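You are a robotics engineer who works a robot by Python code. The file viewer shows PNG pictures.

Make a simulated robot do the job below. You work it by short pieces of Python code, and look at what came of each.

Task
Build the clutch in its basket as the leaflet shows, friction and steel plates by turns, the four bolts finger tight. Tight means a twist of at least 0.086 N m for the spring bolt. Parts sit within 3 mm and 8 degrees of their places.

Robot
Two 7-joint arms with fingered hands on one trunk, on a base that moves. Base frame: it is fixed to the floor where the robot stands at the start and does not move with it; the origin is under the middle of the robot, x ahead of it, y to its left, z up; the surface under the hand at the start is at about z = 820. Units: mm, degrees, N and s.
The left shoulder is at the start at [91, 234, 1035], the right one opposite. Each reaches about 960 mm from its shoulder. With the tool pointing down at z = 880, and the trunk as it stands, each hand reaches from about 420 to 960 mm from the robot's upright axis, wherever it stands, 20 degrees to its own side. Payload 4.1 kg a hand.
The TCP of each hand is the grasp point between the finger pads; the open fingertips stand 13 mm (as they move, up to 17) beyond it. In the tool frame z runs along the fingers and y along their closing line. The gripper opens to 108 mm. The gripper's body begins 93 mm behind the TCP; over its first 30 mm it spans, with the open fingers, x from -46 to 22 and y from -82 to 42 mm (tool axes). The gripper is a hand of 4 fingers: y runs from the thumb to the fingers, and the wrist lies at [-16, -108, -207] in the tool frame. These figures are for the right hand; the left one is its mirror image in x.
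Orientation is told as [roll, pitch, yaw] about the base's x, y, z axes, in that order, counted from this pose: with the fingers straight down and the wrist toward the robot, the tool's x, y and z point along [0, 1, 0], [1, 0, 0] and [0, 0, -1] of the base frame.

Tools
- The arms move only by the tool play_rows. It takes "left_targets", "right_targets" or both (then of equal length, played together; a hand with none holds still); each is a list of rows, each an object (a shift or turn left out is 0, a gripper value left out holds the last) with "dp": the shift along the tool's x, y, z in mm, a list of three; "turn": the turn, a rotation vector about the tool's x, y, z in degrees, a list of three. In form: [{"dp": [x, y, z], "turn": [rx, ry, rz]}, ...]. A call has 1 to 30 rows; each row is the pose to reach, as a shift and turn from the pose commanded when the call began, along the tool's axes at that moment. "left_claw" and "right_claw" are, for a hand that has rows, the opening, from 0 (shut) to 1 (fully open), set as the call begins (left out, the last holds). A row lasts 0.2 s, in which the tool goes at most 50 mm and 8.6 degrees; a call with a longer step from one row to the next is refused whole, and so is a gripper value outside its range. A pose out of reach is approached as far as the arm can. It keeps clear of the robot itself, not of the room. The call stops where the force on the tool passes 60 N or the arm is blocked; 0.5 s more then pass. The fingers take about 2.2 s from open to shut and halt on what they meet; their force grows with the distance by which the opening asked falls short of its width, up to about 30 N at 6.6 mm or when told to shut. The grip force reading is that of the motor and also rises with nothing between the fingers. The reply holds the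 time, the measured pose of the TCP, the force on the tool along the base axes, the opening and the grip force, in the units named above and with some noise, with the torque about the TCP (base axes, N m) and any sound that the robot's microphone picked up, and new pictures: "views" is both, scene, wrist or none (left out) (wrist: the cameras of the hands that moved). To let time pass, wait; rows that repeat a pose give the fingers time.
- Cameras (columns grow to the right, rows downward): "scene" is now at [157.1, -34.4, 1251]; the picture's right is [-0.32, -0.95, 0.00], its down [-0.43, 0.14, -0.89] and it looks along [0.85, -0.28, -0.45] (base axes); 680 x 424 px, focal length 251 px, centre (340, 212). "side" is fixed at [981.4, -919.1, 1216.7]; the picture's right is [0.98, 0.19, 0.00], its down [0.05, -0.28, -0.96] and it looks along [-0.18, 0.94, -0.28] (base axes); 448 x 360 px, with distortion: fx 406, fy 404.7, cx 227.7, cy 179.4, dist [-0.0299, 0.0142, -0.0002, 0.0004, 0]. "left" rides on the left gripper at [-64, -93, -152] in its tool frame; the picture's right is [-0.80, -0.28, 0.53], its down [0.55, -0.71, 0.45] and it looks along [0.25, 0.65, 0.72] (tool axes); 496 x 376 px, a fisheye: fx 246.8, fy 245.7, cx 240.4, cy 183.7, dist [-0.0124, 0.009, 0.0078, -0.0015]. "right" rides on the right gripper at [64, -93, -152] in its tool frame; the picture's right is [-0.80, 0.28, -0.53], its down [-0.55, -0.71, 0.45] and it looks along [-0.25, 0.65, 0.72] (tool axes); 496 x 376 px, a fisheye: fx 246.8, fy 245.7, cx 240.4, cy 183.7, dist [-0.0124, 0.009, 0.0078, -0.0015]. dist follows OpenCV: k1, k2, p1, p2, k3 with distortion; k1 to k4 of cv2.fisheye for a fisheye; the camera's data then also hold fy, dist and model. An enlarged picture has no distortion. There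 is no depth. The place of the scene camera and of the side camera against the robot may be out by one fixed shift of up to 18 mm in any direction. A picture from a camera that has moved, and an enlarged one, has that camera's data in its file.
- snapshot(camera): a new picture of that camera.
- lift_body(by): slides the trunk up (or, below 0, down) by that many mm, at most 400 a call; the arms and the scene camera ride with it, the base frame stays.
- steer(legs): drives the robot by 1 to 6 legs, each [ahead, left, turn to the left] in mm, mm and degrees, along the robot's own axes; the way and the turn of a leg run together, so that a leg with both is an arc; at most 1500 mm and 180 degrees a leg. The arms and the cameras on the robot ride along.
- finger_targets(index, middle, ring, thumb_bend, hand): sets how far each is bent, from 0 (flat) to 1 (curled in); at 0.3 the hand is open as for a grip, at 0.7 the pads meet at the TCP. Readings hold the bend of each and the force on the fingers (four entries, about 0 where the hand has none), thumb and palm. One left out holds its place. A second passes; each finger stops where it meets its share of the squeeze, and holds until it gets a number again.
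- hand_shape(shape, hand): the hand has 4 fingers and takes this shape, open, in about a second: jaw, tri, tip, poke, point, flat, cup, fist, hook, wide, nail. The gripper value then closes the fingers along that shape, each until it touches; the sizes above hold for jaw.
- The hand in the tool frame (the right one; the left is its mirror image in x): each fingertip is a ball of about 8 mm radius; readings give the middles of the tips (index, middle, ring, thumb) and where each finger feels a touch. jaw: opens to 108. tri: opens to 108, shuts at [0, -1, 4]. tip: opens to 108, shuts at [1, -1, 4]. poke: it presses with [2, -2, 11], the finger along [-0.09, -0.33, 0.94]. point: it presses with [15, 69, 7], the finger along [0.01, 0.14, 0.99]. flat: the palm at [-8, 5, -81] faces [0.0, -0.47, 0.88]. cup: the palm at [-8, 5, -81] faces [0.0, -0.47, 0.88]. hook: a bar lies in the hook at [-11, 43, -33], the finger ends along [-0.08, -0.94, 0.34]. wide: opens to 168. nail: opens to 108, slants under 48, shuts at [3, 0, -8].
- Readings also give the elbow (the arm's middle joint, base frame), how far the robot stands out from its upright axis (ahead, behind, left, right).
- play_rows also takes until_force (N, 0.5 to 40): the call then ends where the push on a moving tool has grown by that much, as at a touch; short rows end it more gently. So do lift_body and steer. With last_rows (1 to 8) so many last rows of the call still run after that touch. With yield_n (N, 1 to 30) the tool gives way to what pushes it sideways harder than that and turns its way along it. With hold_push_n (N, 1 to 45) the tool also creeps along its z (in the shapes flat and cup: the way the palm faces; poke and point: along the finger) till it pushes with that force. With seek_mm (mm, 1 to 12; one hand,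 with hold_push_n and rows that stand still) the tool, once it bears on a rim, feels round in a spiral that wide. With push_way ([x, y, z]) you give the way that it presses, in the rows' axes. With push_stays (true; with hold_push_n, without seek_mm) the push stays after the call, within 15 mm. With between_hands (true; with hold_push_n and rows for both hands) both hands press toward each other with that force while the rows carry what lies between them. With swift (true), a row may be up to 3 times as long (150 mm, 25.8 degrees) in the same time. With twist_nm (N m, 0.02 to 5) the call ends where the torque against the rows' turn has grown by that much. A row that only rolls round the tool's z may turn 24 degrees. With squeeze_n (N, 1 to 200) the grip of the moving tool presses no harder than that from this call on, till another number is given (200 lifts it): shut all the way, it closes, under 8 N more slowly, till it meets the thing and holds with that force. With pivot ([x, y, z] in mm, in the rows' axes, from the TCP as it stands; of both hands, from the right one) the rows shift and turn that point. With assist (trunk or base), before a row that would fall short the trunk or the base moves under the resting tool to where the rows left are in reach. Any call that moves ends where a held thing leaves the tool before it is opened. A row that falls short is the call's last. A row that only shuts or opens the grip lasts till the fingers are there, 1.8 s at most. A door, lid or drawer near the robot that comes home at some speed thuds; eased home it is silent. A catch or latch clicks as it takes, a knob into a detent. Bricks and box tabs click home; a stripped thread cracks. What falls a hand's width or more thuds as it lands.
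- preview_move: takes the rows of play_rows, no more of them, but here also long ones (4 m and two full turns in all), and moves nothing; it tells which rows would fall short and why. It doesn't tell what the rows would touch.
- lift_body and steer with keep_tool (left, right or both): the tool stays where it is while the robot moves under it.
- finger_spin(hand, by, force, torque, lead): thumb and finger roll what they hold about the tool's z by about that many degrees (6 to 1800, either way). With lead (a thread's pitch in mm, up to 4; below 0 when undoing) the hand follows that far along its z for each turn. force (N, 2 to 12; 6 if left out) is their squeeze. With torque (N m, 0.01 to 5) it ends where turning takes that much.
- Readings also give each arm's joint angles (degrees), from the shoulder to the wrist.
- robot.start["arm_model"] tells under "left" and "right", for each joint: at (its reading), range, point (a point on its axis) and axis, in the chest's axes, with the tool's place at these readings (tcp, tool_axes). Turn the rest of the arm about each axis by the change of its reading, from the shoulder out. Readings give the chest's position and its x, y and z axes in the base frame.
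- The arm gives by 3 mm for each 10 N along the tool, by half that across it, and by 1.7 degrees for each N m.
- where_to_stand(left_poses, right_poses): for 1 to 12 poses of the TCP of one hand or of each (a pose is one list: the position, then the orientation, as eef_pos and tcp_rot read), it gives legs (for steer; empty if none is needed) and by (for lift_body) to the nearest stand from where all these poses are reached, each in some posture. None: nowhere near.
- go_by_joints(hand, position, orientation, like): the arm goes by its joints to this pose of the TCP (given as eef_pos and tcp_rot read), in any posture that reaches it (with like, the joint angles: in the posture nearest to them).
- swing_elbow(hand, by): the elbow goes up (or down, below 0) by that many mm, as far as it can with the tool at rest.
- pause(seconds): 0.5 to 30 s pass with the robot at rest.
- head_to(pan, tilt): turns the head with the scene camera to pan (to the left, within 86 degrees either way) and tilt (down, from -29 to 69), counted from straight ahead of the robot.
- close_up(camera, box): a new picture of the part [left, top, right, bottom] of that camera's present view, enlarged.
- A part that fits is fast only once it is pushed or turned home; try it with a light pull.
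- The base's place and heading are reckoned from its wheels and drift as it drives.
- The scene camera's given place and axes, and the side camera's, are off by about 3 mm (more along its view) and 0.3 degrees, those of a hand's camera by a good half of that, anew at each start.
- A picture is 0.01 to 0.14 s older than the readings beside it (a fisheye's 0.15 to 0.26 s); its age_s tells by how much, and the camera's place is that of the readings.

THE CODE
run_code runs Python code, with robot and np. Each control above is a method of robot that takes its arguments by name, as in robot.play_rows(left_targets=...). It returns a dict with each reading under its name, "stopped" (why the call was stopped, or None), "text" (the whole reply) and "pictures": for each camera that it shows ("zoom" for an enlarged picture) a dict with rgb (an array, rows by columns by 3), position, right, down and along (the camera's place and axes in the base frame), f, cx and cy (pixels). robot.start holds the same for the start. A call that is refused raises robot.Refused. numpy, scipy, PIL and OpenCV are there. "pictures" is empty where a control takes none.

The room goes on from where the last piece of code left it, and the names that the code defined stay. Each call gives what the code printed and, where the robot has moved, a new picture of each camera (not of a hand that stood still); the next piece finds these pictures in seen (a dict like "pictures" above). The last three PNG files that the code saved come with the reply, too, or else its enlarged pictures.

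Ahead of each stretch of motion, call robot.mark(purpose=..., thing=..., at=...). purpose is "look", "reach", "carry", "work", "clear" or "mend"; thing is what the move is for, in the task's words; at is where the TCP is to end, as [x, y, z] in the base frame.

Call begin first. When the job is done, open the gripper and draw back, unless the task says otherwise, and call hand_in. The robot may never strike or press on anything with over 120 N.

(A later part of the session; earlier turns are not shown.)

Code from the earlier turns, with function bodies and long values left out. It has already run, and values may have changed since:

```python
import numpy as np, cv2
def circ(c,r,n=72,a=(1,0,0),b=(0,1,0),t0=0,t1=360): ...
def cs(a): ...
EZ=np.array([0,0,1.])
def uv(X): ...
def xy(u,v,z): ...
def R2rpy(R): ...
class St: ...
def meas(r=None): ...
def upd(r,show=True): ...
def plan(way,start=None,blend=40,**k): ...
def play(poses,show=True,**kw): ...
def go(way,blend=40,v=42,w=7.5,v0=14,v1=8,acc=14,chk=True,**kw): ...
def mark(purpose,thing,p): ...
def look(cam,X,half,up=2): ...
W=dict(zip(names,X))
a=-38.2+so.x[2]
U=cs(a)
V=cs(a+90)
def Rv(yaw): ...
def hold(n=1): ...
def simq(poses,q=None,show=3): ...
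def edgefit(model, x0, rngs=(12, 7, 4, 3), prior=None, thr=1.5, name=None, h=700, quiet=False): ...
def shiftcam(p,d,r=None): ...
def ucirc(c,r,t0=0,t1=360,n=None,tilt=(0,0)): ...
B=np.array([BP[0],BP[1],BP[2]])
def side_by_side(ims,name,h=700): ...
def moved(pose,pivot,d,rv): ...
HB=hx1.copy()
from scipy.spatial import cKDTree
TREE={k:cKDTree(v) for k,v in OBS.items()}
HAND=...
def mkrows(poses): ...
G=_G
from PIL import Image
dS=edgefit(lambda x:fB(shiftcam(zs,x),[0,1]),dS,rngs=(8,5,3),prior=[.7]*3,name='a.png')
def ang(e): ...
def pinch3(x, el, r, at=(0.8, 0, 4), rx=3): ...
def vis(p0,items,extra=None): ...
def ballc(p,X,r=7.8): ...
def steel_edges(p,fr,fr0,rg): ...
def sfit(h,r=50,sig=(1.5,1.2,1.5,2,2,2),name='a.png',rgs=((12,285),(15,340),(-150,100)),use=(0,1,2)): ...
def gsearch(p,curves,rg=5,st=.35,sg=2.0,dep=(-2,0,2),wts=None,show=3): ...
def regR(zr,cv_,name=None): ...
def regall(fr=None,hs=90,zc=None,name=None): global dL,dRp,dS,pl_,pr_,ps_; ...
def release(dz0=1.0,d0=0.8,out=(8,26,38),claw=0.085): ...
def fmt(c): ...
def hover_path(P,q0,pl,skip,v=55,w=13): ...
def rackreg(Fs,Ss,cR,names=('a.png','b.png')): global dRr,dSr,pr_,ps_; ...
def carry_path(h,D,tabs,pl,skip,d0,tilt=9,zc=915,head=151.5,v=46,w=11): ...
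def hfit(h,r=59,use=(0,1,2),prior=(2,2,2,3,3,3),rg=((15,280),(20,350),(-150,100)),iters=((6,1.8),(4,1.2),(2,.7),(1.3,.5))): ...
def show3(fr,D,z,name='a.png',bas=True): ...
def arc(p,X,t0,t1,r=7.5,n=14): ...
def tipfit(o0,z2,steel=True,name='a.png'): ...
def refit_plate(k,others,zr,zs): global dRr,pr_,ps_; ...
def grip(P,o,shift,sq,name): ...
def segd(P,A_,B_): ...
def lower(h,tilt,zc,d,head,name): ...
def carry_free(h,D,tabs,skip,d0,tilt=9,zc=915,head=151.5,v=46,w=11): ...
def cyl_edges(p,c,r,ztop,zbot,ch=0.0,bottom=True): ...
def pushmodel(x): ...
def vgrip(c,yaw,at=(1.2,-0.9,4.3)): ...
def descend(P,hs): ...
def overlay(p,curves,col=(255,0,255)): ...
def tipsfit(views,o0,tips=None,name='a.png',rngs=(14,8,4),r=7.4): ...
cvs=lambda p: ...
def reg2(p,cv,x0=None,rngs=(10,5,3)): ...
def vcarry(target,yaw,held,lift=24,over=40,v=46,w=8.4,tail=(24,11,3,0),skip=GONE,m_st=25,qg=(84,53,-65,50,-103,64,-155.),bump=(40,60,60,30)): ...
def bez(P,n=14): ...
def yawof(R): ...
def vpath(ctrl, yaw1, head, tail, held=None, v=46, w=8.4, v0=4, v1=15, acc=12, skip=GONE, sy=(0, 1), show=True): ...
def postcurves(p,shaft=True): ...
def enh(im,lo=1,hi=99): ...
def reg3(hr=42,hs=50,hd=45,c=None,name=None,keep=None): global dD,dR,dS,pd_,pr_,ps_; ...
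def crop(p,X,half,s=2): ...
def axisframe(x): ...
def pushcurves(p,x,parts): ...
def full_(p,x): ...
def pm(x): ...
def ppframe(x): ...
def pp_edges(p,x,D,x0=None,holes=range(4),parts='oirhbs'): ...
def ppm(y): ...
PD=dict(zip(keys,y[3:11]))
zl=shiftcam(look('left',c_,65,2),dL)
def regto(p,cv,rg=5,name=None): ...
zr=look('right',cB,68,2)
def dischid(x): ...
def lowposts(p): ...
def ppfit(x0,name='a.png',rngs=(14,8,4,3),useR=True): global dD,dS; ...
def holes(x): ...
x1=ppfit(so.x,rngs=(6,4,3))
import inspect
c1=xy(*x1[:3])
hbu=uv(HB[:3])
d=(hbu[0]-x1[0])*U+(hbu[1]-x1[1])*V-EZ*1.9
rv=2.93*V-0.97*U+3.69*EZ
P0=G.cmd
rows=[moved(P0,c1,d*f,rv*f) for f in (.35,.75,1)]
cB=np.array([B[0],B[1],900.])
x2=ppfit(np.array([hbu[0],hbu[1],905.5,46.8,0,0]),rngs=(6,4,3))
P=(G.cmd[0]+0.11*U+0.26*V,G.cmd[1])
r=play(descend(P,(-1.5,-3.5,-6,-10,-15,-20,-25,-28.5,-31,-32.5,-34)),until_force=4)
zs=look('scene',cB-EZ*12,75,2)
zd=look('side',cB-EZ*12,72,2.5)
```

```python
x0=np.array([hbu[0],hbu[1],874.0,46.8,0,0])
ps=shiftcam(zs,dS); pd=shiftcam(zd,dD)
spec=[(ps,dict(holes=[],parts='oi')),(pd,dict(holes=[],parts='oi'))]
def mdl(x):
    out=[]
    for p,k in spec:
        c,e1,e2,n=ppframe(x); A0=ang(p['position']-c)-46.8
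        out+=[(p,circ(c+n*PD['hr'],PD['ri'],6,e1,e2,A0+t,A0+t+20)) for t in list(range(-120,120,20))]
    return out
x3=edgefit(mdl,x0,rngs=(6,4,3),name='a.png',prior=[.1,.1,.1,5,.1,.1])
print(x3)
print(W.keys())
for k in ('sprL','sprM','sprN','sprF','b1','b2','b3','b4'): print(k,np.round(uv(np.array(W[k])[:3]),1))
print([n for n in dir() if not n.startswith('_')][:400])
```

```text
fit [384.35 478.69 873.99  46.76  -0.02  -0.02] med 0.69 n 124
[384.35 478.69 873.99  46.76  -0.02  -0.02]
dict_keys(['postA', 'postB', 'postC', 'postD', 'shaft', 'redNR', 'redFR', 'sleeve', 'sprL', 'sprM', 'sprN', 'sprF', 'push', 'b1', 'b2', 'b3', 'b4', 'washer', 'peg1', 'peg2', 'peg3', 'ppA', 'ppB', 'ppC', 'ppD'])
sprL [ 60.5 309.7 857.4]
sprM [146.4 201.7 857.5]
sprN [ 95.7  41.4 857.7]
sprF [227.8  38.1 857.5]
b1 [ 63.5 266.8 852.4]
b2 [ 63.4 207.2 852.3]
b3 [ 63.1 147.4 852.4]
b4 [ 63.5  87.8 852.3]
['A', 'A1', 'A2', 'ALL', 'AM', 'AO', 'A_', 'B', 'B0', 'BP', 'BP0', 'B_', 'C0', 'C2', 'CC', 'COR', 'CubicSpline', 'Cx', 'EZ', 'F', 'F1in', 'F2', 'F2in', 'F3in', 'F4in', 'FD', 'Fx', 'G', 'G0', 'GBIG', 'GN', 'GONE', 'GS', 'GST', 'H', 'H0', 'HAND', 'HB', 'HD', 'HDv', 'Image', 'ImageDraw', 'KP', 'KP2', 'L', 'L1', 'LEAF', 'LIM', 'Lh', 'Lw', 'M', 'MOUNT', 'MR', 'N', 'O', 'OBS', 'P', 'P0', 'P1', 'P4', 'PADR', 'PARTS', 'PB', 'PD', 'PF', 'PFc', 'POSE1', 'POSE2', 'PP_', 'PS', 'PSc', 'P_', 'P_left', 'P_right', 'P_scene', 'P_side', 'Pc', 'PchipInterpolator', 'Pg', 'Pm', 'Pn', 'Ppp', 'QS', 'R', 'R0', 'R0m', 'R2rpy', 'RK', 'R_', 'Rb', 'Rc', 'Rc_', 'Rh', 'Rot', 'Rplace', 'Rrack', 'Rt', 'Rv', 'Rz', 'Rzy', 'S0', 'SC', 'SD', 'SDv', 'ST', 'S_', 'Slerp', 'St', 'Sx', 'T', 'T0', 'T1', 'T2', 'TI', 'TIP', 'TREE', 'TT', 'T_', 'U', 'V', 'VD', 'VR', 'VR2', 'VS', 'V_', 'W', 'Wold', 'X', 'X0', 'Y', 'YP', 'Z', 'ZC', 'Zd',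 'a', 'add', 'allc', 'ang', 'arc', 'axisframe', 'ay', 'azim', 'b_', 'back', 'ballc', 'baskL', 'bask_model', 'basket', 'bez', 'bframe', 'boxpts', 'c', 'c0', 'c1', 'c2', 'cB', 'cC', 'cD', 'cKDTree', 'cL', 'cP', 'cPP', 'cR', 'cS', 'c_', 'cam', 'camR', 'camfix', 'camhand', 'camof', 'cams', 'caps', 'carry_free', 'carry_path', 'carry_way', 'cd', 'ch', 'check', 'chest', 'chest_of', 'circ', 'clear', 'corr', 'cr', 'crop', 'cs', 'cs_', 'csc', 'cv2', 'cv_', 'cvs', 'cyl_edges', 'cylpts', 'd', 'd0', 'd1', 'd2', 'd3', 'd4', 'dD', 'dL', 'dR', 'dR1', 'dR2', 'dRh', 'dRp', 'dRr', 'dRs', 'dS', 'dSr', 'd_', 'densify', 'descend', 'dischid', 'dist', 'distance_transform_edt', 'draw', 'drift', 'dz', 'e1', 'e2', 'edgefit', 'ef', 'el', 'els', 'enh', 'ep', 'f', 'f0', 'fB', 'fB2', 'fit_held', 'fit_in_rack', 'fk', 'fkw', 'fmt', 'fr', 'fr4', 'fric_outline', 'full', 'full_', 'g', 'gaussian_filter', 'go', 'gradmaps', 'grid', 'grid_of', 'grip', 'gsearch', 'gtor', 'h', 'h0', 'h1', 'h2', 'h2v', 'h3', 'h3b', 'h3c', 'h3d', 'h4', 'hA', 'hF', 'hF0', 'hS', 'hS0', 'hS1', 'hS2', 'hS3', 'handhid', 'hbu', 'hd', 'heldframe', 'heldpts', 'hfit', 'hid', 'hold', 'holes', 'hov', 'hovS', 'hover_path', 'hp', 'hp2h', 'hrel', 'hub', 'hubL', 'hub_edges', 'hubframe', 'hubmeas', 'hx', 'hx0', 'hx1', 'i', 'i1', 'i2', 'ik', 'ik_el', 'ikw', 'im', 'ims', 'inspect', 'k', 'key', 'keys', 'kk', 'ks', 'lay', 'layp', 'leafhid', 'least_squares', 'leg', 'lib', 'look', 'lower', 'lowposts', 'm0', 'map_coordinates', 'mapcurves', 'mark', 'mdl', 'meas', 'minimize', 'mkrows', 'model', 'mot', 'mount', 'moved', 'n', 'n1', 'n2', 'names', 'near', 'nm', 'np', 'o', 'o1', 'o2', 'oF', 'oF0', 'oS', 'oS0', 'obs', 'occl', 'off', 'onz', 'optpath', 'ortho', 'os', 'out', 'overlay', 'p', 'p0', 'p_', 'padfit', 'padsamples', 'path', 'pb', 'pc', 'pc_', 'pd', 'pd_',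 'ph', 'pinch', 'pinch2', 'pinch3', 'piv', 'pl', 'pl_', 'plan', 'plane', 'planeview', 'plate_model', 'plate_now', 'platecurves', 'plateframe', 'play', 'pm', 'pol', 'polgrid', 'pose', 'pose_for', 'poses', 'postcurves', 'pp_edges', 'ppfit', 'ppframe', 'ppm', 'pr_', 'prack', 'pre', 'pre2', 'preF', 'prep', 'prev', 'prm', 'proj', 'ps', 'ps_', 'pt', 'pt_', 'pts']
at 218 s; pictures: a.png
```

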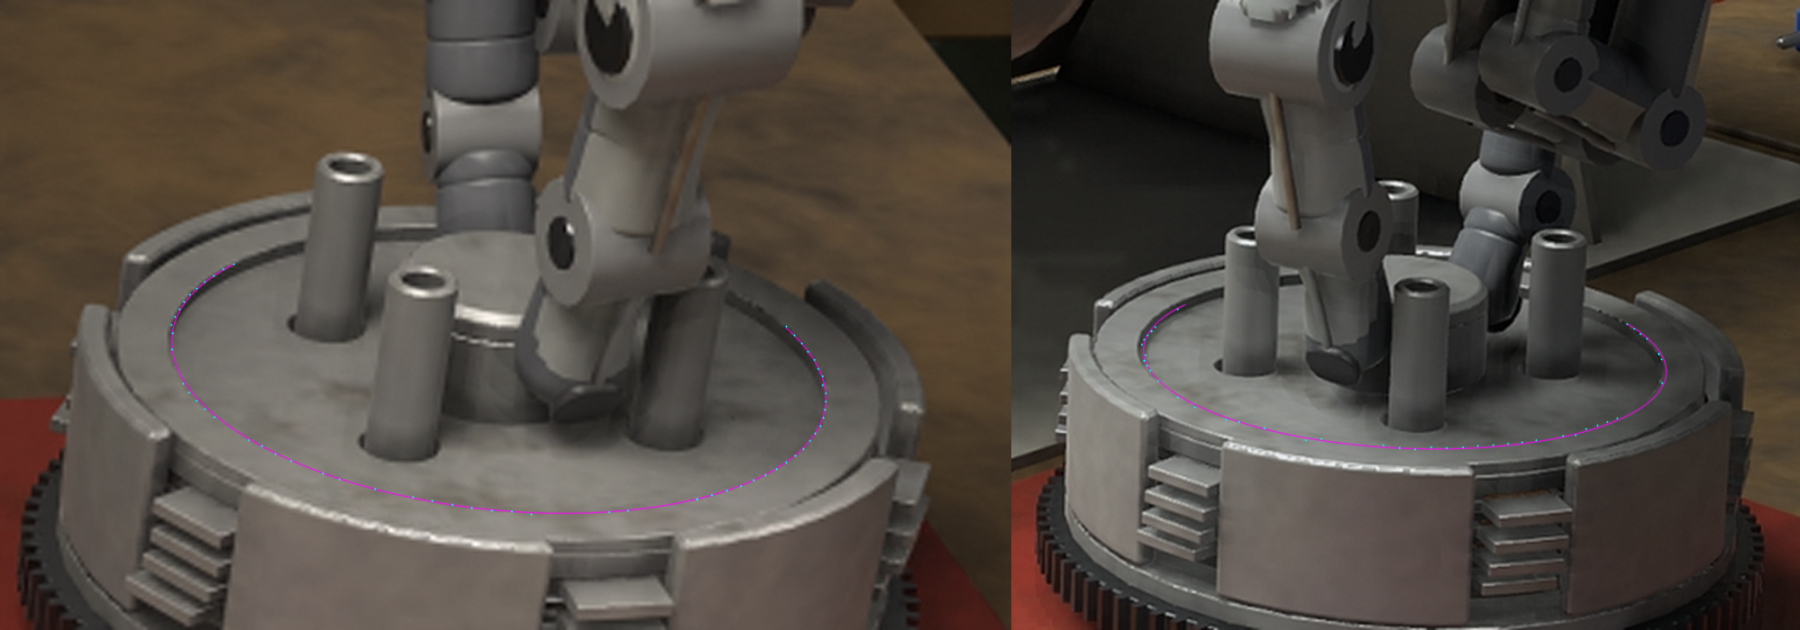

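```python
ims=[]
for k in ('sprL','sprM','sprN','sprF'):
    z=look('scene',np.array(W[k])[:3]-EZ*14,24,6); ims.append(z['rgb'])
side_by_side(ims,'a.png',450)
ims=[]
for k in ('b1','b2','b3','b4'):
    z=look('scene',np.array(W[k])[:3]-EZ*10,22,6); ims.append(z['rgb'])
side_by_side(ims,'b.png',450)
r=robot.snapshot(camera='left'); pl=r['pictures']['left']
Image.fromarray(pl['rgb']).resize((992,752)).save('c.png')
```

```text
at 218 s; pictures: a.png, b.png, c.png
```

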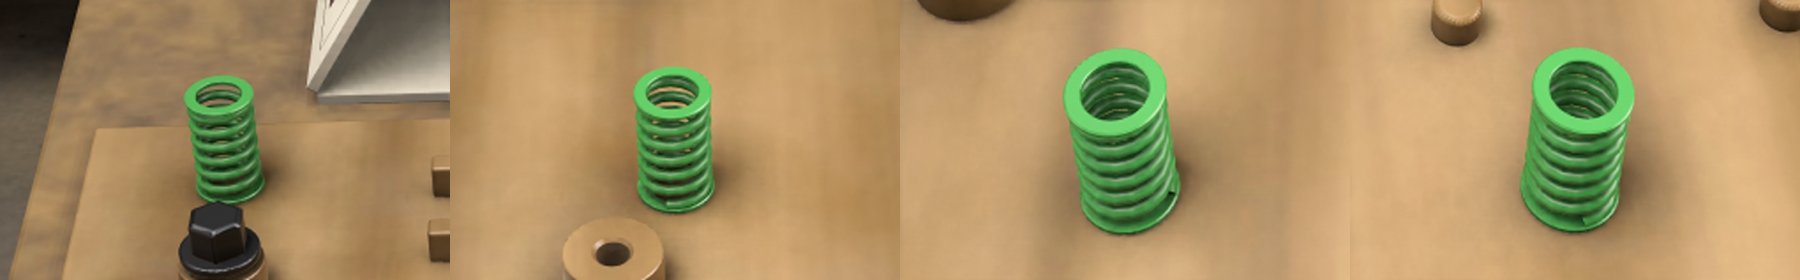

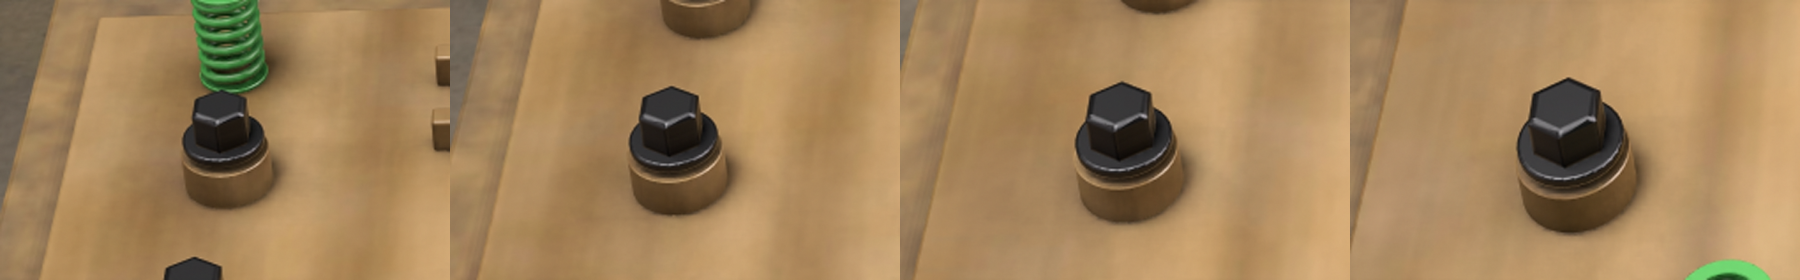

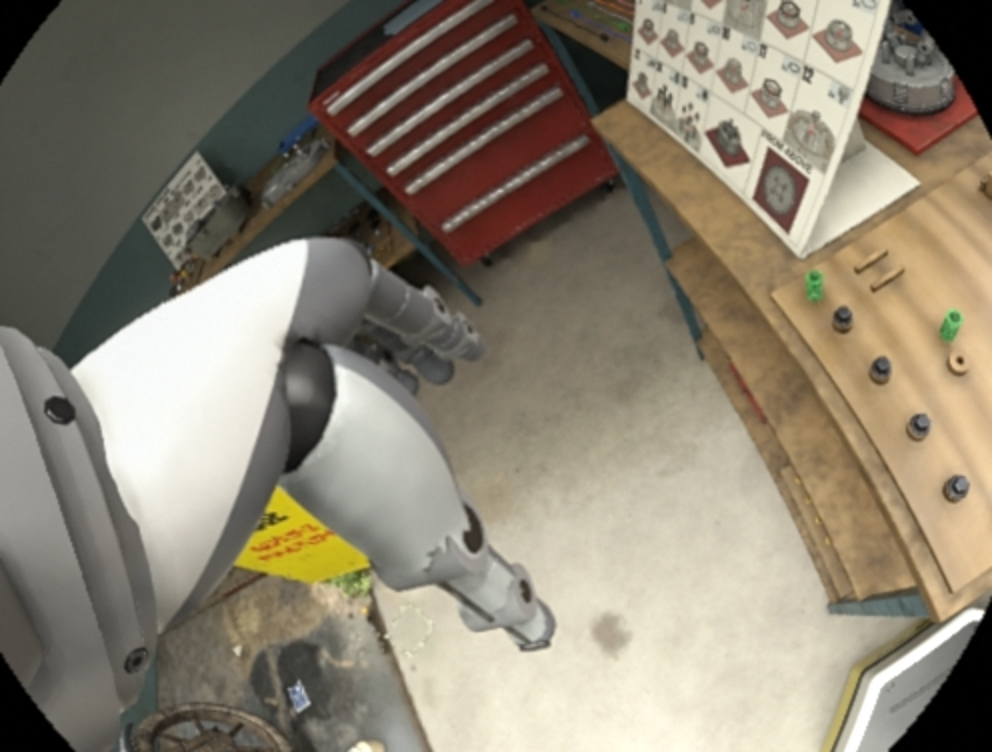

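```python
r=robot.close_up(camera='left',box=[312,20,375,85]); Image.fromarray(r['pictures']['zoom']['rgb']).resize((1100,1100) if False else tuple(int(v*2) for v in r['pictures']['zoom']['rgb'].shape[1::-1]),Image.LANCZOS).save('a.png')
r=robot.close_up(camera='left',box=[350,45,425,120]); Image.fromarray(r['pictures']['zoom']['rgb']).resize(tuple(int(v*2) for v in r['pictures']['zoom']['rgb'].shape[1::-1]),Image.LANCZOS).save('b.png')
z=look('scene',np.array(W['b4'])[:3]-EZ*10,14,3); z2=look('side',np.array(W['b4'])[:3]-EZ*10,16,3)
side_by_side([enh(z['rgb']) if False else z['rgb'],z2['rgb']],'c.png',650)
```

```text
at 218 s; pictures: a.png, b.png, c.png
```

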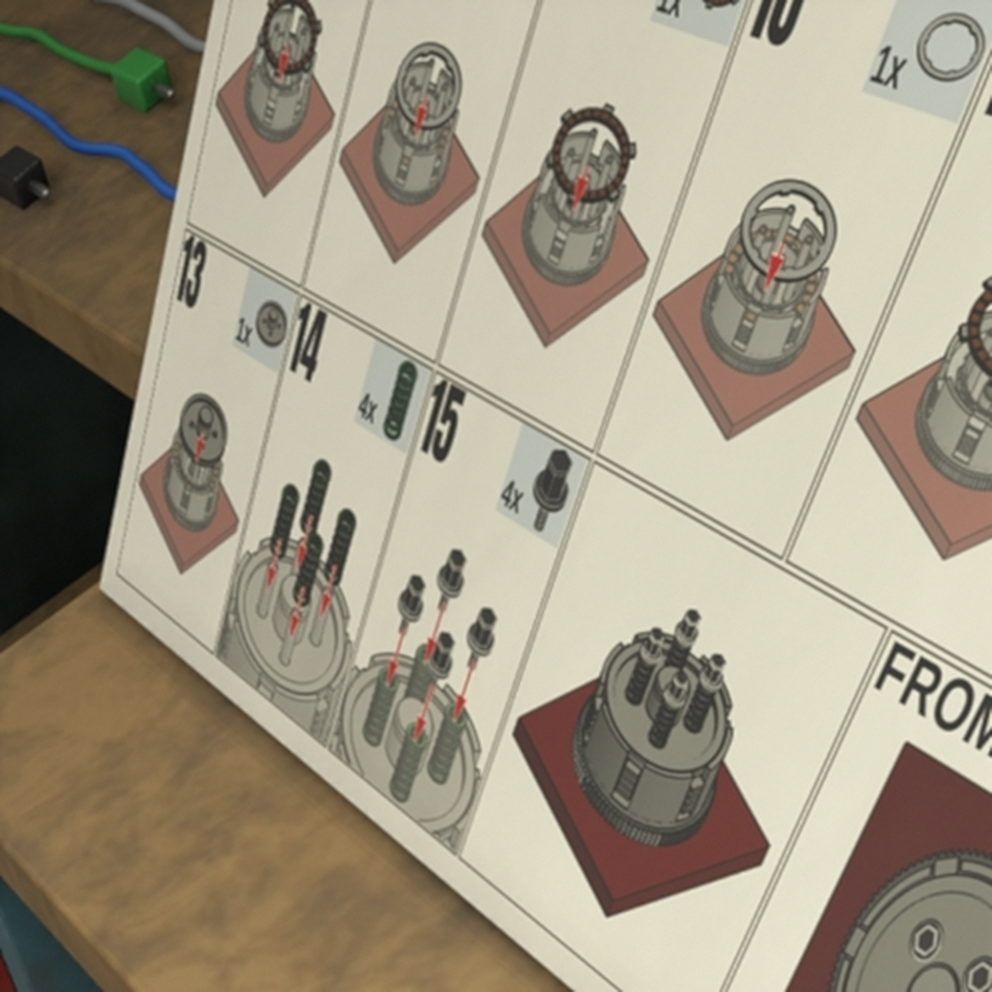

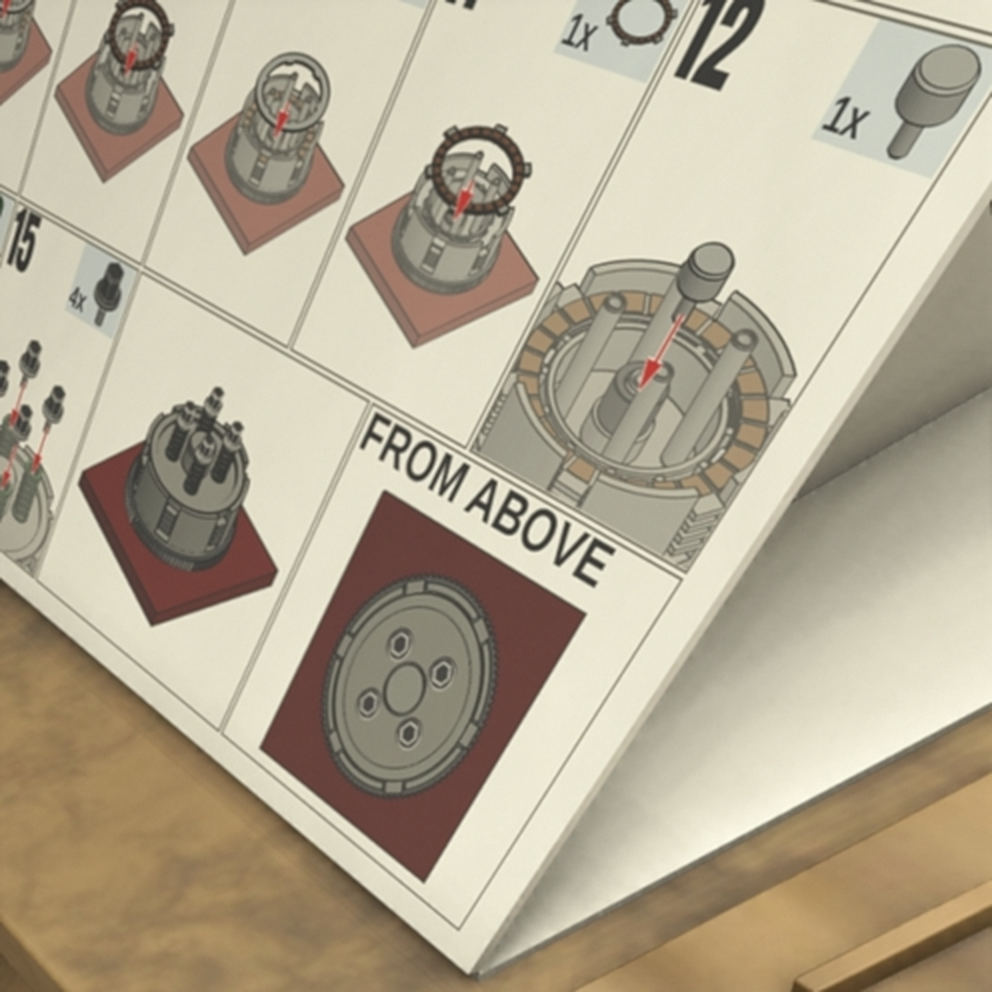

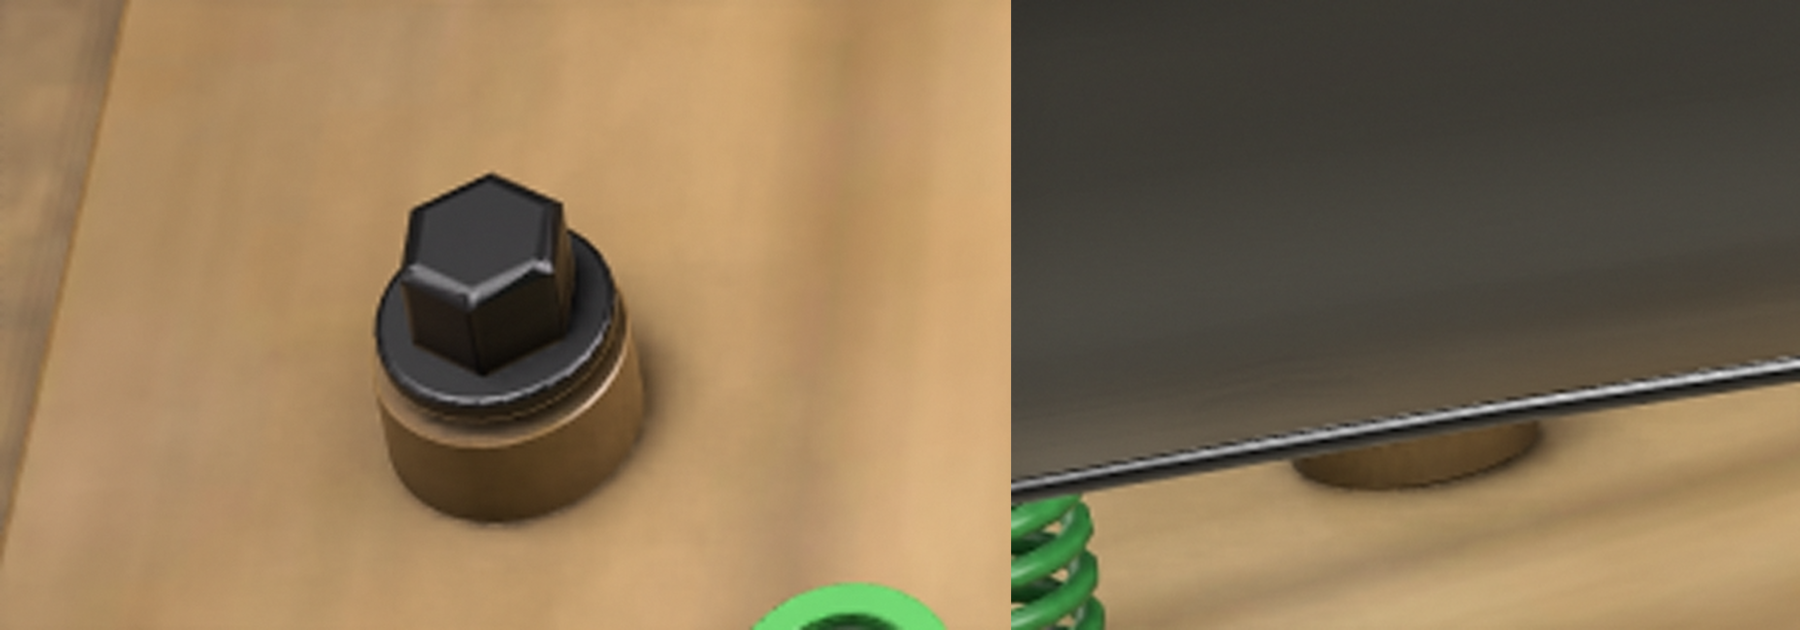

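```python
def cylcloud(c,r,z0,z1,st=2.):
    out=[]
    for z in np.arange(z0,z1+.01,st): out.append(ucirc(np.r_[c[:2],z],r,0,360,max(8,int(2*np.pi*r/st))))
    for rr in np.arange(0.5,r,st): out.append(ucirc(np.r_[c[:2],z1],rr,0,360,max(4,int(2*np.pi*rr/st))))
    return np.vstack(out)
def boltcloud(c): return np.vstack([cylcloud(c,6.9,c[2]-10,c[2]),cylcloud(c,10,c[2]-13,c[2]-10)])
for k in ('sprL','sprM','sprN','sprF'): TREE[k]=cKDTree(cylcloud(np.array(W[k]),8.5,829.6,857.6))
for k in ('b1','b2','b3','b4'): TREE[k]=cKDTree(np.vstack([boltcloud(np.array(W[k])),cylcloud(np.array(W[k]),10.5,829.6,839.6)]))
POST=[np.r_[HB[:2],903.]+28*cs(a+46.8+90*k) for k in range(4)]
for k in range(4): TREE['post%d'%k]=cKDTree(cylcloud(POST[k],5,877.4,903))
TREE['boss']=cKDTree(cylcloud(HB,15.5,877.4,894.5))
GONE=('F1','F2','F3','F4','S1','S2','S3','parts')
vpath.__defaults__=tuple(GONE if isinstance(d,tuple) and d and d[0]=='F1' else d for d in vpath.__defaults__)
print(HAND.shape); print(HAND[HAND[:,2]>-30].round(0))
print([np.round(uv(p),1) for p in POST])
SAT=(-1.5,-1.8,5.2)
for yaw in (90,105,120):
    P=vgrip(np.array(W['sprL'])[:3]-EZ*4,yaw,SAT); p0=G.cmd[0]
    poses=vpath([p0+EZ*75,xy(345,400,965),xy(270,270,935),P[0]+EZ*70,P[0]+EZ*22],yaw,[(p0+EZ*22,G.cmd[1])],descend(P,(10,3,0)),None,v0=6,show=yaw==105)
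```

```text
(59, 4)
[[  0. -10.   4.   8.]
 [ -1. -14.  -6.   8.]
 [ -2. -19. -15.   8.]
 [ -2. -19. -15.  11.]
 [ -3. -22. -27.  11.]
 [  1.  10.   4.   8.]
 [  2.  14.  -4.   8.]
 [  3.  19. -12.   8.]
 [  3.  19. -12.  10.]
 [  4.  22. -21.  10.]]
[array([403.5, 499.1, 903. ]), array([364. , 497.9, 903. ]), array([365.2, 458.3, 903. ]), array([404.8, 459.5, 903. ])]
16 {'ha/leaflet': (-9.5, 7.5), 'ha/table': (18.1, 14.5), 'ha/basket': (15.0, 1.0), 'ha/sprL': (-8.0, 14.0), 'ha/b1': (18.6, 14.5), 'ha/post0': (15.3, 1.0), 'ha/post1': (15.2, 1.0), 'ha/post2': (16.8, 1.0), 'ha/post3': (15.7, 1.0), 'ha/boss': (16.6, 1.0)} end q [  89.   31.  -67.   79. -123.   83. -110.] max err 0.0 elb z 1098.0
16 {'ha/leaflet': (-10.2, 7.0), 'ha/table': (18.2, 14.5), 'ha/basket': (15.0, 1.0), 'ha/sprL': (-8.1, 14.0), 'ha/b1': (18.7, 14.5), 'ha/post0': (15.4, 1.0), 'ha/post1': (15.2, 1.0), 'ha/post2': (16.9, 1.0), 'ha/post3': (15.8, 1.0), 'ha/boss': (16.7, 1.0)} end q [  87.   34.  -65.   80. -119.   75. -125.] max err 0.0 elb z 1091.0
[[386, 481, 906], [385, 480, 924], [375, 462, 945], [352, 429, 953], [324, 397, 953], [291, 369, 949], [255, 346, 943], [216, 329, 937], [176, 316, 929], [134, 310, 920], [96, 308, 909], [69, 310, 896], [59, 311, 881], [59, 311, 869], [59, 311, 862], [59, 311, 859]]
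16 {'ha/leaflet': (-14.2, 8.0), 'ha/table': (18.1, 14.5), 'ha/basket': (15.0, 1.0), 'ha/sprL': (-8.3, 14.0), 'ha/b1': (19.8, 14.5), 'ha/post0': (15.4, 1.0), 'ha/post1': (15.2, 1.0), 'ha/post2': (16.9, 1.0), 'ha/post3': (15.8, 1.0), 'ha/boss': (16.7, 1.0)} end q [  84.   36.  -63.   79. -113.   68. -143.] max err 0.0 elb z 1087.0
at 218 s; pictures: none, as the robot has not moved
```

```python
for yaw in (90,100):
  for ctrl in ([xy(385,330,965),xy(270,190,940),xy(75,262,925)],[xy(380,340,960),xy(280,215,935),xy(70,270,925)]):
    P=vgrip(np.array(W['sprL'])[:3]-EZ*4,yaw,SAT); p0=G.cmd[0]
    poses=vpath([p0+EZ*62]+ctrl+[P[0]+EZ*24-V*2],yaw,[(p0+EZ*24,G.cmd[1])],descend(P,(11,3,0)),None,v0=6,show=yaw==100)
```

```text
17 {'ha/leaflet': (19.1, 15.5), 'ha/table': (18.1, 15.5), 'ha/basket': (15.1, 1.0), 'ha/sprL': (-8.0, 15.0), 'ha/b1': (18.6, 15.5), 'ha/post0': (15.4, 1.0), 'ha/post1': (15.8, 1.0), 'ha/post2': (16.9, 1.0), 'ha/post3': (15.3, 1.0), 'ha/boss': (16.7, 1.0)} end q [  89.   31.  -67.   79. -123.   84. -110.] max err 0.0 elb z 1102.0
17 {'ha/leaflet': (19.1, 15.5), 'ha/table': (18.1, 15.5), 'ha/basket': (14.7, 1.0), 'ha/sprL': (-8.0, 15.0), 'ha/b1': (18.6, 15.5), 'ha/post0': (14.8, 1.0), 'ha/post1': (15.2, 1.0), 'ha/post2': (16.6, 1.0), 'ha/post3': (15.0, 1.0), 'ha/boss': (16.0, 1.0)} end q [  89.   31.  -67.   79. -123.   84. -110.] max err 0.0 elb z 1099.0
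17 {'ha/leaflet': (22.3, 15.5), 'ha/table': (18.2, 15.5), 'ha/basket': (15.1, 1.0), 'ha/sprL': (-7.5, 15.0), 'ha/b1': (18.5, 15.5), 'ha/post0': (15.4, 1.0), 'ha/post1': (15.8, 1.0), 'ha/post2': (16.9, 1.0), 'ha/post3': (15.3, 1.0), 'ha/boss': (16.7, 1.0)} end q [  87.   33.  -66.   80. -121.   78. -120.] max err 0.0 elb z 1098.0
[[386, 481, 906], [386, 479, 924], [382, 453, 940], [370, 413, 948], [352, 373, 950], [326, 337, 949], [294, 307, 946], [257, 283, 941], [216, 269, 935], [173, 263, 927], [130, 267, 917], [92, 280, 905], [69, 296, 893], [59, 309, 883], [59, 311, 870], [59, 311, 862], [59, 311, 859]]
17 {'ha/leaflet': (22.3, 15.5), 'ha/table': (18.2, 15.5), 'ha/basket': (14.7, 1.0), 'ha/sprL': (-7.5, 15.0), 'ha/b1': (18.5, 15.5), 'ha/post0': (14.8, 1.0), 'ha/post1': (15.2, 1.0), 'ha/post2': (16.6, 1.0), 'ha/post3': (15.0, 1.0), 'ha/boss': (16.0, 1.0)} end q [  87.   33.  -66.   80. -121.   78. -120.] max err 0.0 elb z 1095.0
[[386, 481, 906], [386, 480, 923], [382, 456, 939], [370, 417, 946], [350, 379, 948], [324, 345, 946], [292, 316, 943], [255, 295, 938], [215, 281, 932], [173, 275, 925], [131, 276, 916], [93, 285, 905], [69, 298, 894], [59, 309, 883], [59, 311, 870], [59, 311, 862], [59, 311, 859]]
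at 218 s; pictures: none, as the robot has not moved
```

```python
p0,R0=G.cmd
mark('clear','pressure plate',p0+EZ*26)
r=play([G.cmd,G.cmd,(p0+EZ*5,R0),(p0+EZ*15,R0),(p0+EZ*26,R0)],right_claw=0.36)
print(r['right_fingertips'])
P=vgrip(np.array(W['sprL'])[:3]-EZ*4,100,SAT); p1=G.cmd[0]
poses=vpath([p0+EZ*62,xy(380,340,960),xy(280,215,935),xy(70,270,925),P[0]+EZ*26-V*2],100,[],descend(P,(14,)),None,v0=14,show=True)
mark('reach','spring',P[0])
r=play(poses,right_claw=0.27)
r=robot.pause(seconds=0.5); upd(r)
c=np.array(W['sprL'])[:3]
zs=look('scene',c+EZ*3,40,3); zr=look('right',c+EZ*3,40,2); zl=look('left',c+EZ*3,40,3)
side_by_side([zs['rgb'],zr['rgb'],zl['rgb']],'a.png',520)
```

```text
t 220.7 stop None | uv [386.59 481.45 919.8 ] rpy [ 2.9   1.2  91.69] F [0.0, 0.3, 0.3] M [-0.01, 0.0, -0.01] w 39.8 ff [0.1, 0.1, 0.0, 0.0, 0.1, 0.0]
   tips [[-0.3, 26.9, 4.4], [-10.0, -3.5, -51.0], [-26.8, -6.7, -60.0], [-1.8, -27.5, 3.2]] q [81.8, 52.6, -56.5, 47.6, -104.2, 67.6, -164.0] elb [ 536.   71. 1067.] chest z 1018.7
   >> right joints allow a turn about the tool's z of: [70.0, 0.0]
[[-0.3, 26.9, 4.4], [-10.0, -3.5, -51.0], [-26.8, -6.7, -60.0], [-1.8, -27.5, 3.2]]
20 {'ha/leaflet': (13.5, 13.5), 'ha/basket': (12.8, 1.0), 'ha/sprL': (8.8, 18.5), 'ha/b1': (29.4, 18.5), 'ha/post0': (14.8, 1.0), 'ha/post1': (13.1, 1.0), 'ha/post2': (17.4, 1.0), 'ha/post3': (13.7, 2.0), 'ha/boss': (14.7, 1.0)} end q [  79.   33.  -54.   65.  -90.   68. -172.] max err 299.05 elb z 1116.0
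[[386, 481, 921], [386, 481, 922], [386, 480, 923], [386, 480, 924], [386, 480, 925], [386, 479, 926], [386, 479, 927], [384, 468, 935], [374, 427, 946], [355, 387, 948], [330, 351, 947], [298, 321, 943], [261, 298, 939], [220, 282, 933], [178, 275, 926], [134, 275, 917], [95, 283, 907], [69, 296, 896], [58, 307, 885], [58, 309, 873]]
!! off 373.3
t 221.5 stop None | uv [387.04 479.53 921.  ] rpy [ 2.9   1.   97.79] F [-0.3, 0.2, 0.1] M [-0.04, 0.0, 0.03] w 30.5 ff [0.1, 0.1, 0.1, 0.0, 0.1, 0.0]
   tips [[-0.3, 20.9, 3.9], [-8.7, -4.1, -51.1], [-26.8, -6.7, -60.0], [-0.7, -22.1, 3.5]] q [85.9, 54.5, -70.0, 46.0, -89.4, 61.5, -172.0] elb [ 542.   67. 1087.] chest z 1018.3
   >> right hand out of reach, approached as far as the arm can: row 2 (row 2: joint 7 at its end (1 is at the shoulder); short by 1.0 mm and 3.0 degrees) | right joints allow a turn about the tool's z of: [80.0, 0.0]
t 222.0 stop None | uv [387.12 479.59 921.2 ] rpy [ 2.9   1.   97.79] F [-0.3, -0.1, -0.1] M [0.01, -0.04, 0.01] w 29.6 ff [0.0, 0.0, 0.1, 0.0, 0.1, 0.1]
   tips [[1.4, 20.4, 3.9], [-10.1, -3.5, -50.7], [-26.8, -6.7, -60.0], [-1.1, -23.4, 3.2]] q [85.9, 54.5, -70.0, 46.1, -89.4, 61.4, -171.9] elb [ 542.   67. 1087.] chest z 1018.3
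   >> right_mean force: [-0.26, -0.37, 0.07]
Traceback (most recent call last):
  File "code182", line 11, in <module>
    zs=look('scene',c+EZ*3,40,3); zr=look('right',c+EZ*3,40,2); zl=look('left',c+EZ*3,40,3)
                                     ~~~~^^^^^^^^^^^^^^^^^^^^^
  File "code30", line 14, in look
    def look(cam,X,half,up=2): return zoomat(cam,X,half,up,cor=COR[cam])
                                      ~~~~~~^^^^^^^^^^^^^^^^^^^^^^^^^^^^
  File "code27", line 12, in zoomat
    z=zoom(cam,box,None,up)
  File "code7", line 71, in zoom
    r=robot.close_up(camera=cam,box=[float(b) for b in box])
Refused: -66.7531955831908 is not a number from 0 to 496
at 222 s; pictures: scene, right, side, 787_zoom.png
```

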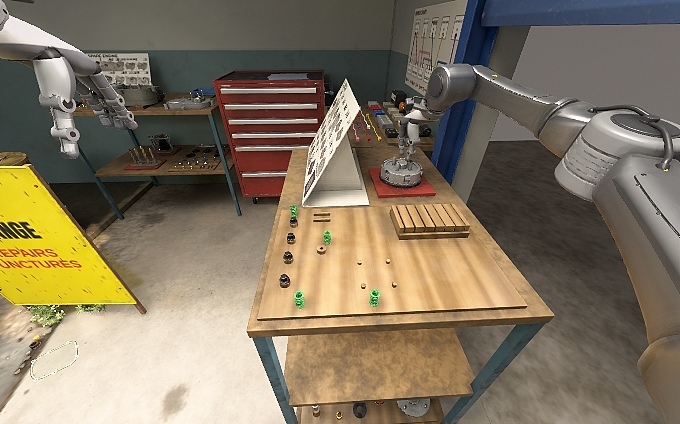

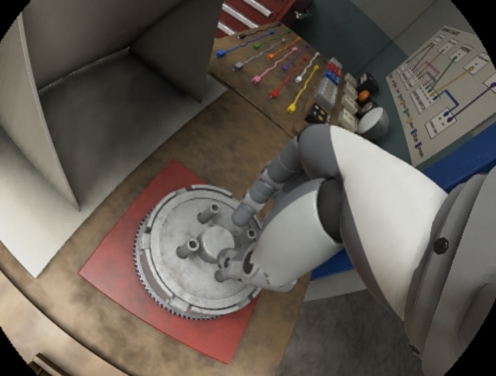

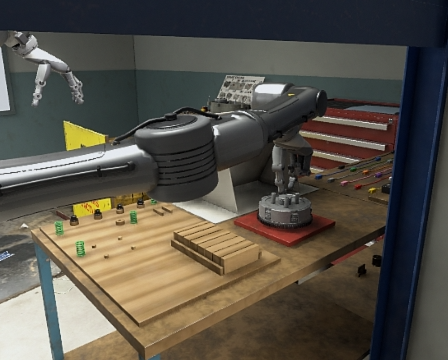

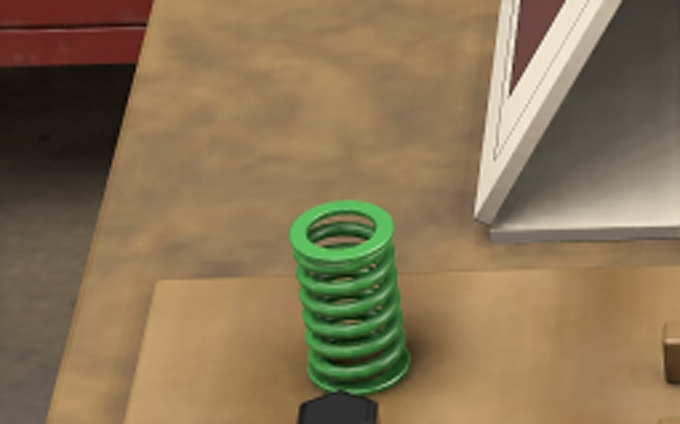

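```python
import types
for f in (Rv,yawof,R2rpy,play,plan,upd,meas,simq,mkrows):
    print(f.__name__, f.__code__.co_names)
users=[n for n,f in globals().items() if isinstance(f,types.FunctionType) and 'R0' in f.__code__.co_names]; print(users)
print(R0.round(3)); print(G.cmd, G.r['right_eef_pos'] if 'right_eef_pos' in G.r else G.r.keys())
```

```text
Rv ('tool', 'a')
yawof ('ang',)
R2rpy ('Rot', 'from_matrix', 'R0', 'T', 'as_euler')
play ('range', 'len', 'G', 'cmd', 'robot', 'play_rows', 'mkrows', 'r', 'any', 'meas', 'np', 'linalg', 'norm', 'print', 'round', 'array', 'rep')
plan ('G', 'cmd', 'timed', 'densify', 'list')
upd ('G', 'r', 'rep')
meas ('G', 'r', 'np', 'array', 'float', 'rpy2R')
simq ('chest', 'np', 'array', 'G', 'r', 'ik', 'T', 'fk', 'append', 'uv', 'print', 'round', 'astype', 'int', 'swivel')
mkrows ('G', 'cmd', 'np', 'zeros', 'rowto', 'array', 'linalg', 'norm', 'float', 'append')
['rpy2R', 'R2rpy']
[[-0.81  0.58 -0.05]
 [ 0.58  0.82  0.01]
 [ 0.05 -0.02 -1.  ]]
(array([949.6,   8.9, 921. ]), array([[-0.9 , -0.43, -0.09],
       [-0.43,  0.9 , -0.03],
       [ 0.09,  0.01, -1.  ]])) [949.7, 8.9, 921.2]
at 222 s; pictures: none, as the robot has not moved
```

```python
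R0=np.array([[0,1,0],[1,0,0],[0,0,-1.]])
G.cmd=meas(); print(uv(G.cmd[0]), yawof(G.cmd[1]), G.cmd[1].round(3), Rv(97.79).round(3))
used=set()
for n_,f_ in list(globals().items()):
    if isinstance(f_,types.FunctionType):
        def names_(co):
            s=set(co.co_names)
            for k_ in co.co_consts:
                if isinstance(k_,types.CodeType): s|=names_(k_)
            return s
        used|=names_(f_.__code__)
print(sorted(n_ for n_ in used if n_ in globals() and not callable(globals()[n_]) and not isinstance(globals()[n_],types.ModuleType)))
def ok(poses,tol=0.5):
    e=max(o_[3] for o_ in simq(poses,show=0)); assert e<tol,('plan falls short',e); assert np.allclose(R0,[[0,1,0],[1,0,0],[0,0,-1]]); return poses
PG=vgrip(np.array(W['sprL'])[:3]-EZ*4,100,SAT); q0_=G.cmd[0]
poses=vpath([q0_+EZ*36-V*8,xy(380,335,960),xy(280,210,935),xy(70,265,925),PG[0]+EZ*26-V*2],100,[(q0_+EZ*8,Rv(96))],descend(PG,(14,)),None,v0=10,show=True,sy=(.25,1))
print([round(yawof(R_),1) for _,R_ in poses]); print([o_[0][6].round() for o_ in simq(poses,show=0)])
print(robot.preview_move(right_targets=mkrows(poses))['text'])
```

```text
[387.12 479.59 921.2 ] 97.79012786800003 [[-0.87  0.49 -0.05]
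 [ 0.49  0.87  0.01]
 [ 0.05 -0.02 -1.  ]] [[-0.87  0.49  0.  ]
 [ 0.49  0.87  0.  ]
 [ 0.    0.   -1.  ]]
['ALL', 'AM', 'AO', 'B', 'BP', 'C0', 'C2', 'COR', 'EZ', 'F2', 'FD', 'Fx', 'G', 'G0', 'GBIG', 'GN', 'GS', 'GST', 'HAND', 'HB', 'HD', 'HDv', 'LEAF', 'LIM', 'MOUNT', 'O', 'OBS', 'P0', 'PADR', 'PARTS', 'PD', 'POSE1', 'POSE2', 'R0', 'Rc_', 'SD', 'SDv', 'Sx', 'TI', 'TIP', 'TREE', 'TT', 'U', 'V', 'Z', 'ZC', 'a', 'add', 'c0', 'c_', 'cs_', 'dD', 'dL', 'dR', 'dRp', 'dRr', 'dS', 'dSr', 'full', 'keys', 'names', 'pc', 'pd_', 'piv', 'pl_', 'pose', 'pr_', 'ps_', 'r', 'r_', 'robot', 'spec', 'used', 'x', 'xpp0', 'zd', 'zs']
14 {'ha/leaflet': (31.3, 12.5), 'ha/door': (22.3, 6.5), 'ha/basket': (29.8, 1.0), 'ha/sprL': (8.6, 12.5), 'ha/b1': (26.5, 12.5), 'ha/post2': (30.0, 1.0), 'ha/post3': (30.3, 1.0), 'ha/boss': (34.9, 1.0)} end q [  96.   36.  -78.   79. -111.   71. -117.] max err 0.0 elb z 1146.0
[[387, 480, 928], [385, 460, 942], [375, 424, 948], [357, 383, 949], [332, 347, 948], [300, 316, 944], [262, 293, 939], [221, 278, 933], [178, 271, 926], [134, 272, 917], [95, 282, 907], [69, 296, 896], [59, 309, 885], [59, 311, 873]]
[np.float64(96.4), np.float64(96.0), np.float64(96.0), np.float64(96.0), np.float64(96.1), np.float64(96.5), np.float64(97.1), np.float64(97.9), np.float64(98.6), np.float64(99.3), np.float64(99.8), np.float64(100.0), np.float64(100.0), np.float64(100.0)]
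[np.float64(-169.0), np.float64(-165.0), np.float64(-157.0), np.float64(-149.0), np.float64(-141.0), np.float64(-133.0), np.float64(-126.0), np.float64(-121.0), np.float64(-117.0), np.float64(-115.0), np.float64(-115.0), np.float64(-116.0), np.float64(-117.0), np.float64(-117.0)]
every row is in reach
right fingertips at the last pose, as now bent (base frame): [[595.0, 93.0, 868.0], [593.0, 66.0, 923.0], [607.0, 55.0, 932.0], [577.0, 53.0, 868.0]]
at 222 s; pictures: scene, side
```

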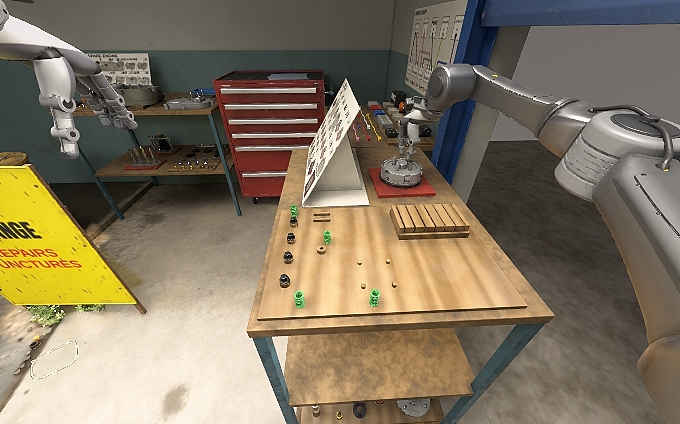

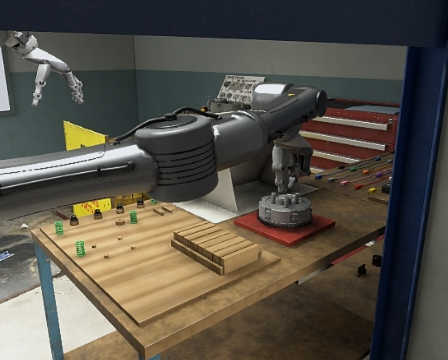

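```python
def trial(y0_,y1_,ctrl):
    PG_=vgrip(np.array(W['sprL'])[:3]-EZ*4,y1_,SAT)
    ps__=vpath([q0_+EZ*30-V*12]+ctrl+[PG_[0]+EZ*26-V*2],y1_,[(q0_+EZ*8,Rv(y0_))],descend(PG_,(14,)),None,v0=10,show=False,sy=(.0,1))
    o_=simq(ps__,show=0); print([np.round(uv(x_[1])).astype(int).tolist() for x_ in o_][::2]); return ps__
for y0_,y1_ in ((96,100),(93,100),(93,88),(93,110)):
    trial(y0_,y1_,[xy(380,335,950),xy(280,210,925),xy(70,265,915)])
trial(93,100,[xy(340,335,950),xy(240,230,925),xy(70,265,915)]);
print(G.r['right_elbow'] if 'right_elbow' in G.r else [k for k in G.r if 'elb' in k])
```

```text
14 {'ha/leaflet': (31.3, 12.5), 'ha/door': (26.2, 6.0), 'ha/basket': (26.6, 1.0), 'ha/sprL': (8.6, 12.5), 'ha/b1': (26.5, 12.5), 'ha/post2': (26.8, 1.0), 'ha/post3': (27.8, 1.0), 'ha/boss': (31.8, 1.0)} end q [  96.   36.  -78.   79. -112.   71. -117.] max err 0.0 elb z 1142.0
[[22, 279, 1094], [75, 281, 1115], [108, 277, 1131], [85, 276, 1140], [17, 268, 1141], [-61, 246, 1133], [-102, 229, 1118]]
14 {'ha/leaflet': (31.3, 12.5), 'ha/door': (24.0, 6.0), 'ha/basket': (23.6, 1.0), 'ha/sprL': (8.6, 12.5), 'ha/b1': (26.5, 12.5), 'ha/post0': (29.3, 1.0), 'ha/post1': (29.6, 1.0), 'ha/post2': (25.3, 1.0), 'ha/post3': (23.8, 1.0), 'ha/boss': (29.2, 1.0)} end q [  96.   36.  -78.   79. -111.   71. -117.] max err 0.0 elb z 1144.0
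[[22, 279, 1093], [67, 280, 1116], [105, 277, 1133], [85, 275, 1142], [20, 268, 1143], [-60, 246, 1134], [-102, 229, 1119]]
14 {'ha/leaflet': (27.1, 12.5), 'ha/door': (21.4, 6.5), 'ha/basket': (23.6, 1.0), 'ha/sprL': (8.6, 12.5), 'ha/b1': (26.7, 12.5), 'ha/post0': (29.3, 1.0), 'ha/post1': (29.6, 1.0), 'ha/post2': (25.3, 1.0), 'ha/post3': (23.8, 1.0), 'ha/boss': (29.2, 1.0)} end q [  98.   33.  -79.   77. -113.   77. -105.] max err 0.0 elb z 1150.0
[[22, 279, 1093], [66, 280, 1117], [102, 276, 1136], [77, 273, 1147], [5, 263, 1150], [-78, 236, 1142], [-119, 216, 1126]]
14 {'ha/leaflet': (31.0, 9.5), 'ha/door': (27.5, 6.5), 'ha/basket': (23.6, 1.0), 'ha/sprL': (8.6, 12.5), 'ha/b1': (26.5, 12.5), 'ha/post0': (29.3, 1.0), 'ha/post1': (29.6, 1.0), 'ha/post2': (25.3, 1.0), 'ha/post3': (23.8, 1.0), 'ha/boss': (29.2, 1.0)} end q [  94.   38.  -77.   79. -108.   65. -128.] max err 0.0 elb z 1138.0
[[22, 279, 1093], [67, 280, 1116], [107, 277, 1130], [92, 276, 1137], [31, 272, 1137], [-47, 253, 1127], [-89, 237, 1111]]
14 {'ha/leaflet': (25.1, 7.0), 'ha/door': (28.4, 6.5), 'ha/basket': (23.5, 1.0), 'ha/sprL': (8.6, 12.5), 'ha/b1': (26.5, 12.5), 'ha/post0': (28.4, 1.0), 'ha/post1': (27.4, 1.0), 'ha/post2': (24.0, 1.5), 'ha/post3': (23.7, 1.0), 'ha/boss': (28.5, 1.0)} end q [  96.   36.  -78.   79. -111.   70. -116.] max err 0.0 elb z 1144.0
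[[22, 279, 1093], [57, 280, 1116], [85, 277, 1132], [69, 274, 1142], [11, 266, 1144], [-63, 244, 1136], [-102, 228, 1120]]
[825.4, -413.5, 1086.9]
at 222 s; pictures: none, as the robot has not moved
```

```python
poses=ok(trial(96,100,[xy(380,335,950),xy(280,210,925),xy(70,265,915)]))
mark('reach','spring',PG[0])
r=play(poses,right_claw=0.27)
r=robot.pause(seconds=0.5); upd(r)
cT=np.array(W['sprL'])[:3]
zs=look('scene',cT+EZ*3,40,3); zr=look('right',cT+EZ*3,40,2); zl=look('left',cT+EZ*3,40,3)
side_by_side([zs['rgb'],zr['rgb'],zl['rgb']],'a.png',520)
```

```text
14 {'ha/leaflet': (31.3, 12.5), 'ha/door': (26.2, 6.0), 'ha/basket': (26.6, 1.0), 'ha/sprL': (8.6, 12.5), 'ha/b1': (26.5, 12.5), 'ha/post2': (26.8, 1.0), 'ha/post3': (27.8, 1.0), 'ha/boss': (31.8, 1.0)} end q [  96.   36.  -78.   79. -112.   71. -117.] max err 0.0 elb z 1142.0
[[22, 279, 1094], [75, 281, 1115], [108, 277, 1131], [85, 276, 1140], [17, 268, 1141], [-61, 246, 1133], [-102, 229, 1118]]
t 225.8 stop None | uv [ 58.31 312.78 871.  ] rpy [-0.3   0.   99.69] F [0.7, -0.6, 0.8] M [0.0, -0.02, 0.01] w 31.1 ff [0.0, 0.0, 0.1, 0.0, 0.0, 0.0]
   tips [[1.0, 22.3, 4.7], [-10.1, -3.5, -50.7], [-26.8, -6.7, -60.0], [-1.1, -23.4, 3.2]] q [95.7, 35.5, -77.3, 79.6, -112.5, 71.6, -115.9] elb [ 407.   99. 1113.] chest z 1020.4
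   >> right joints allow a turn about the tool's z of: [100.0, -40.0]
t 226.3 stop None | uv [ 58.45 312.76 871.  ] rpy [-0.3   0.   99.69] F [0.6, 1.1, 0.6] M [-0.02, -0.01, -0.01] w 31.1 ff [0.0, 0.1, 0.0, 0.1, 0.1, 0.0]
   tips [[1.0, 22.3, 4.7], [-10.1, -3.5, -50.7], [-26.8, -6.7, -60.0], [-1.1, -23.4, 3.2]] q [95.7, 35.5, -77.3, 79.6, -112.5, 71.6, -115.9] elb [ 410.  105. 1113.] chest z 1020.5
   >> right_mean force: [0.07, 0.09, 0.17]
at 226 s; pictures: scene, right, side, a.png
```

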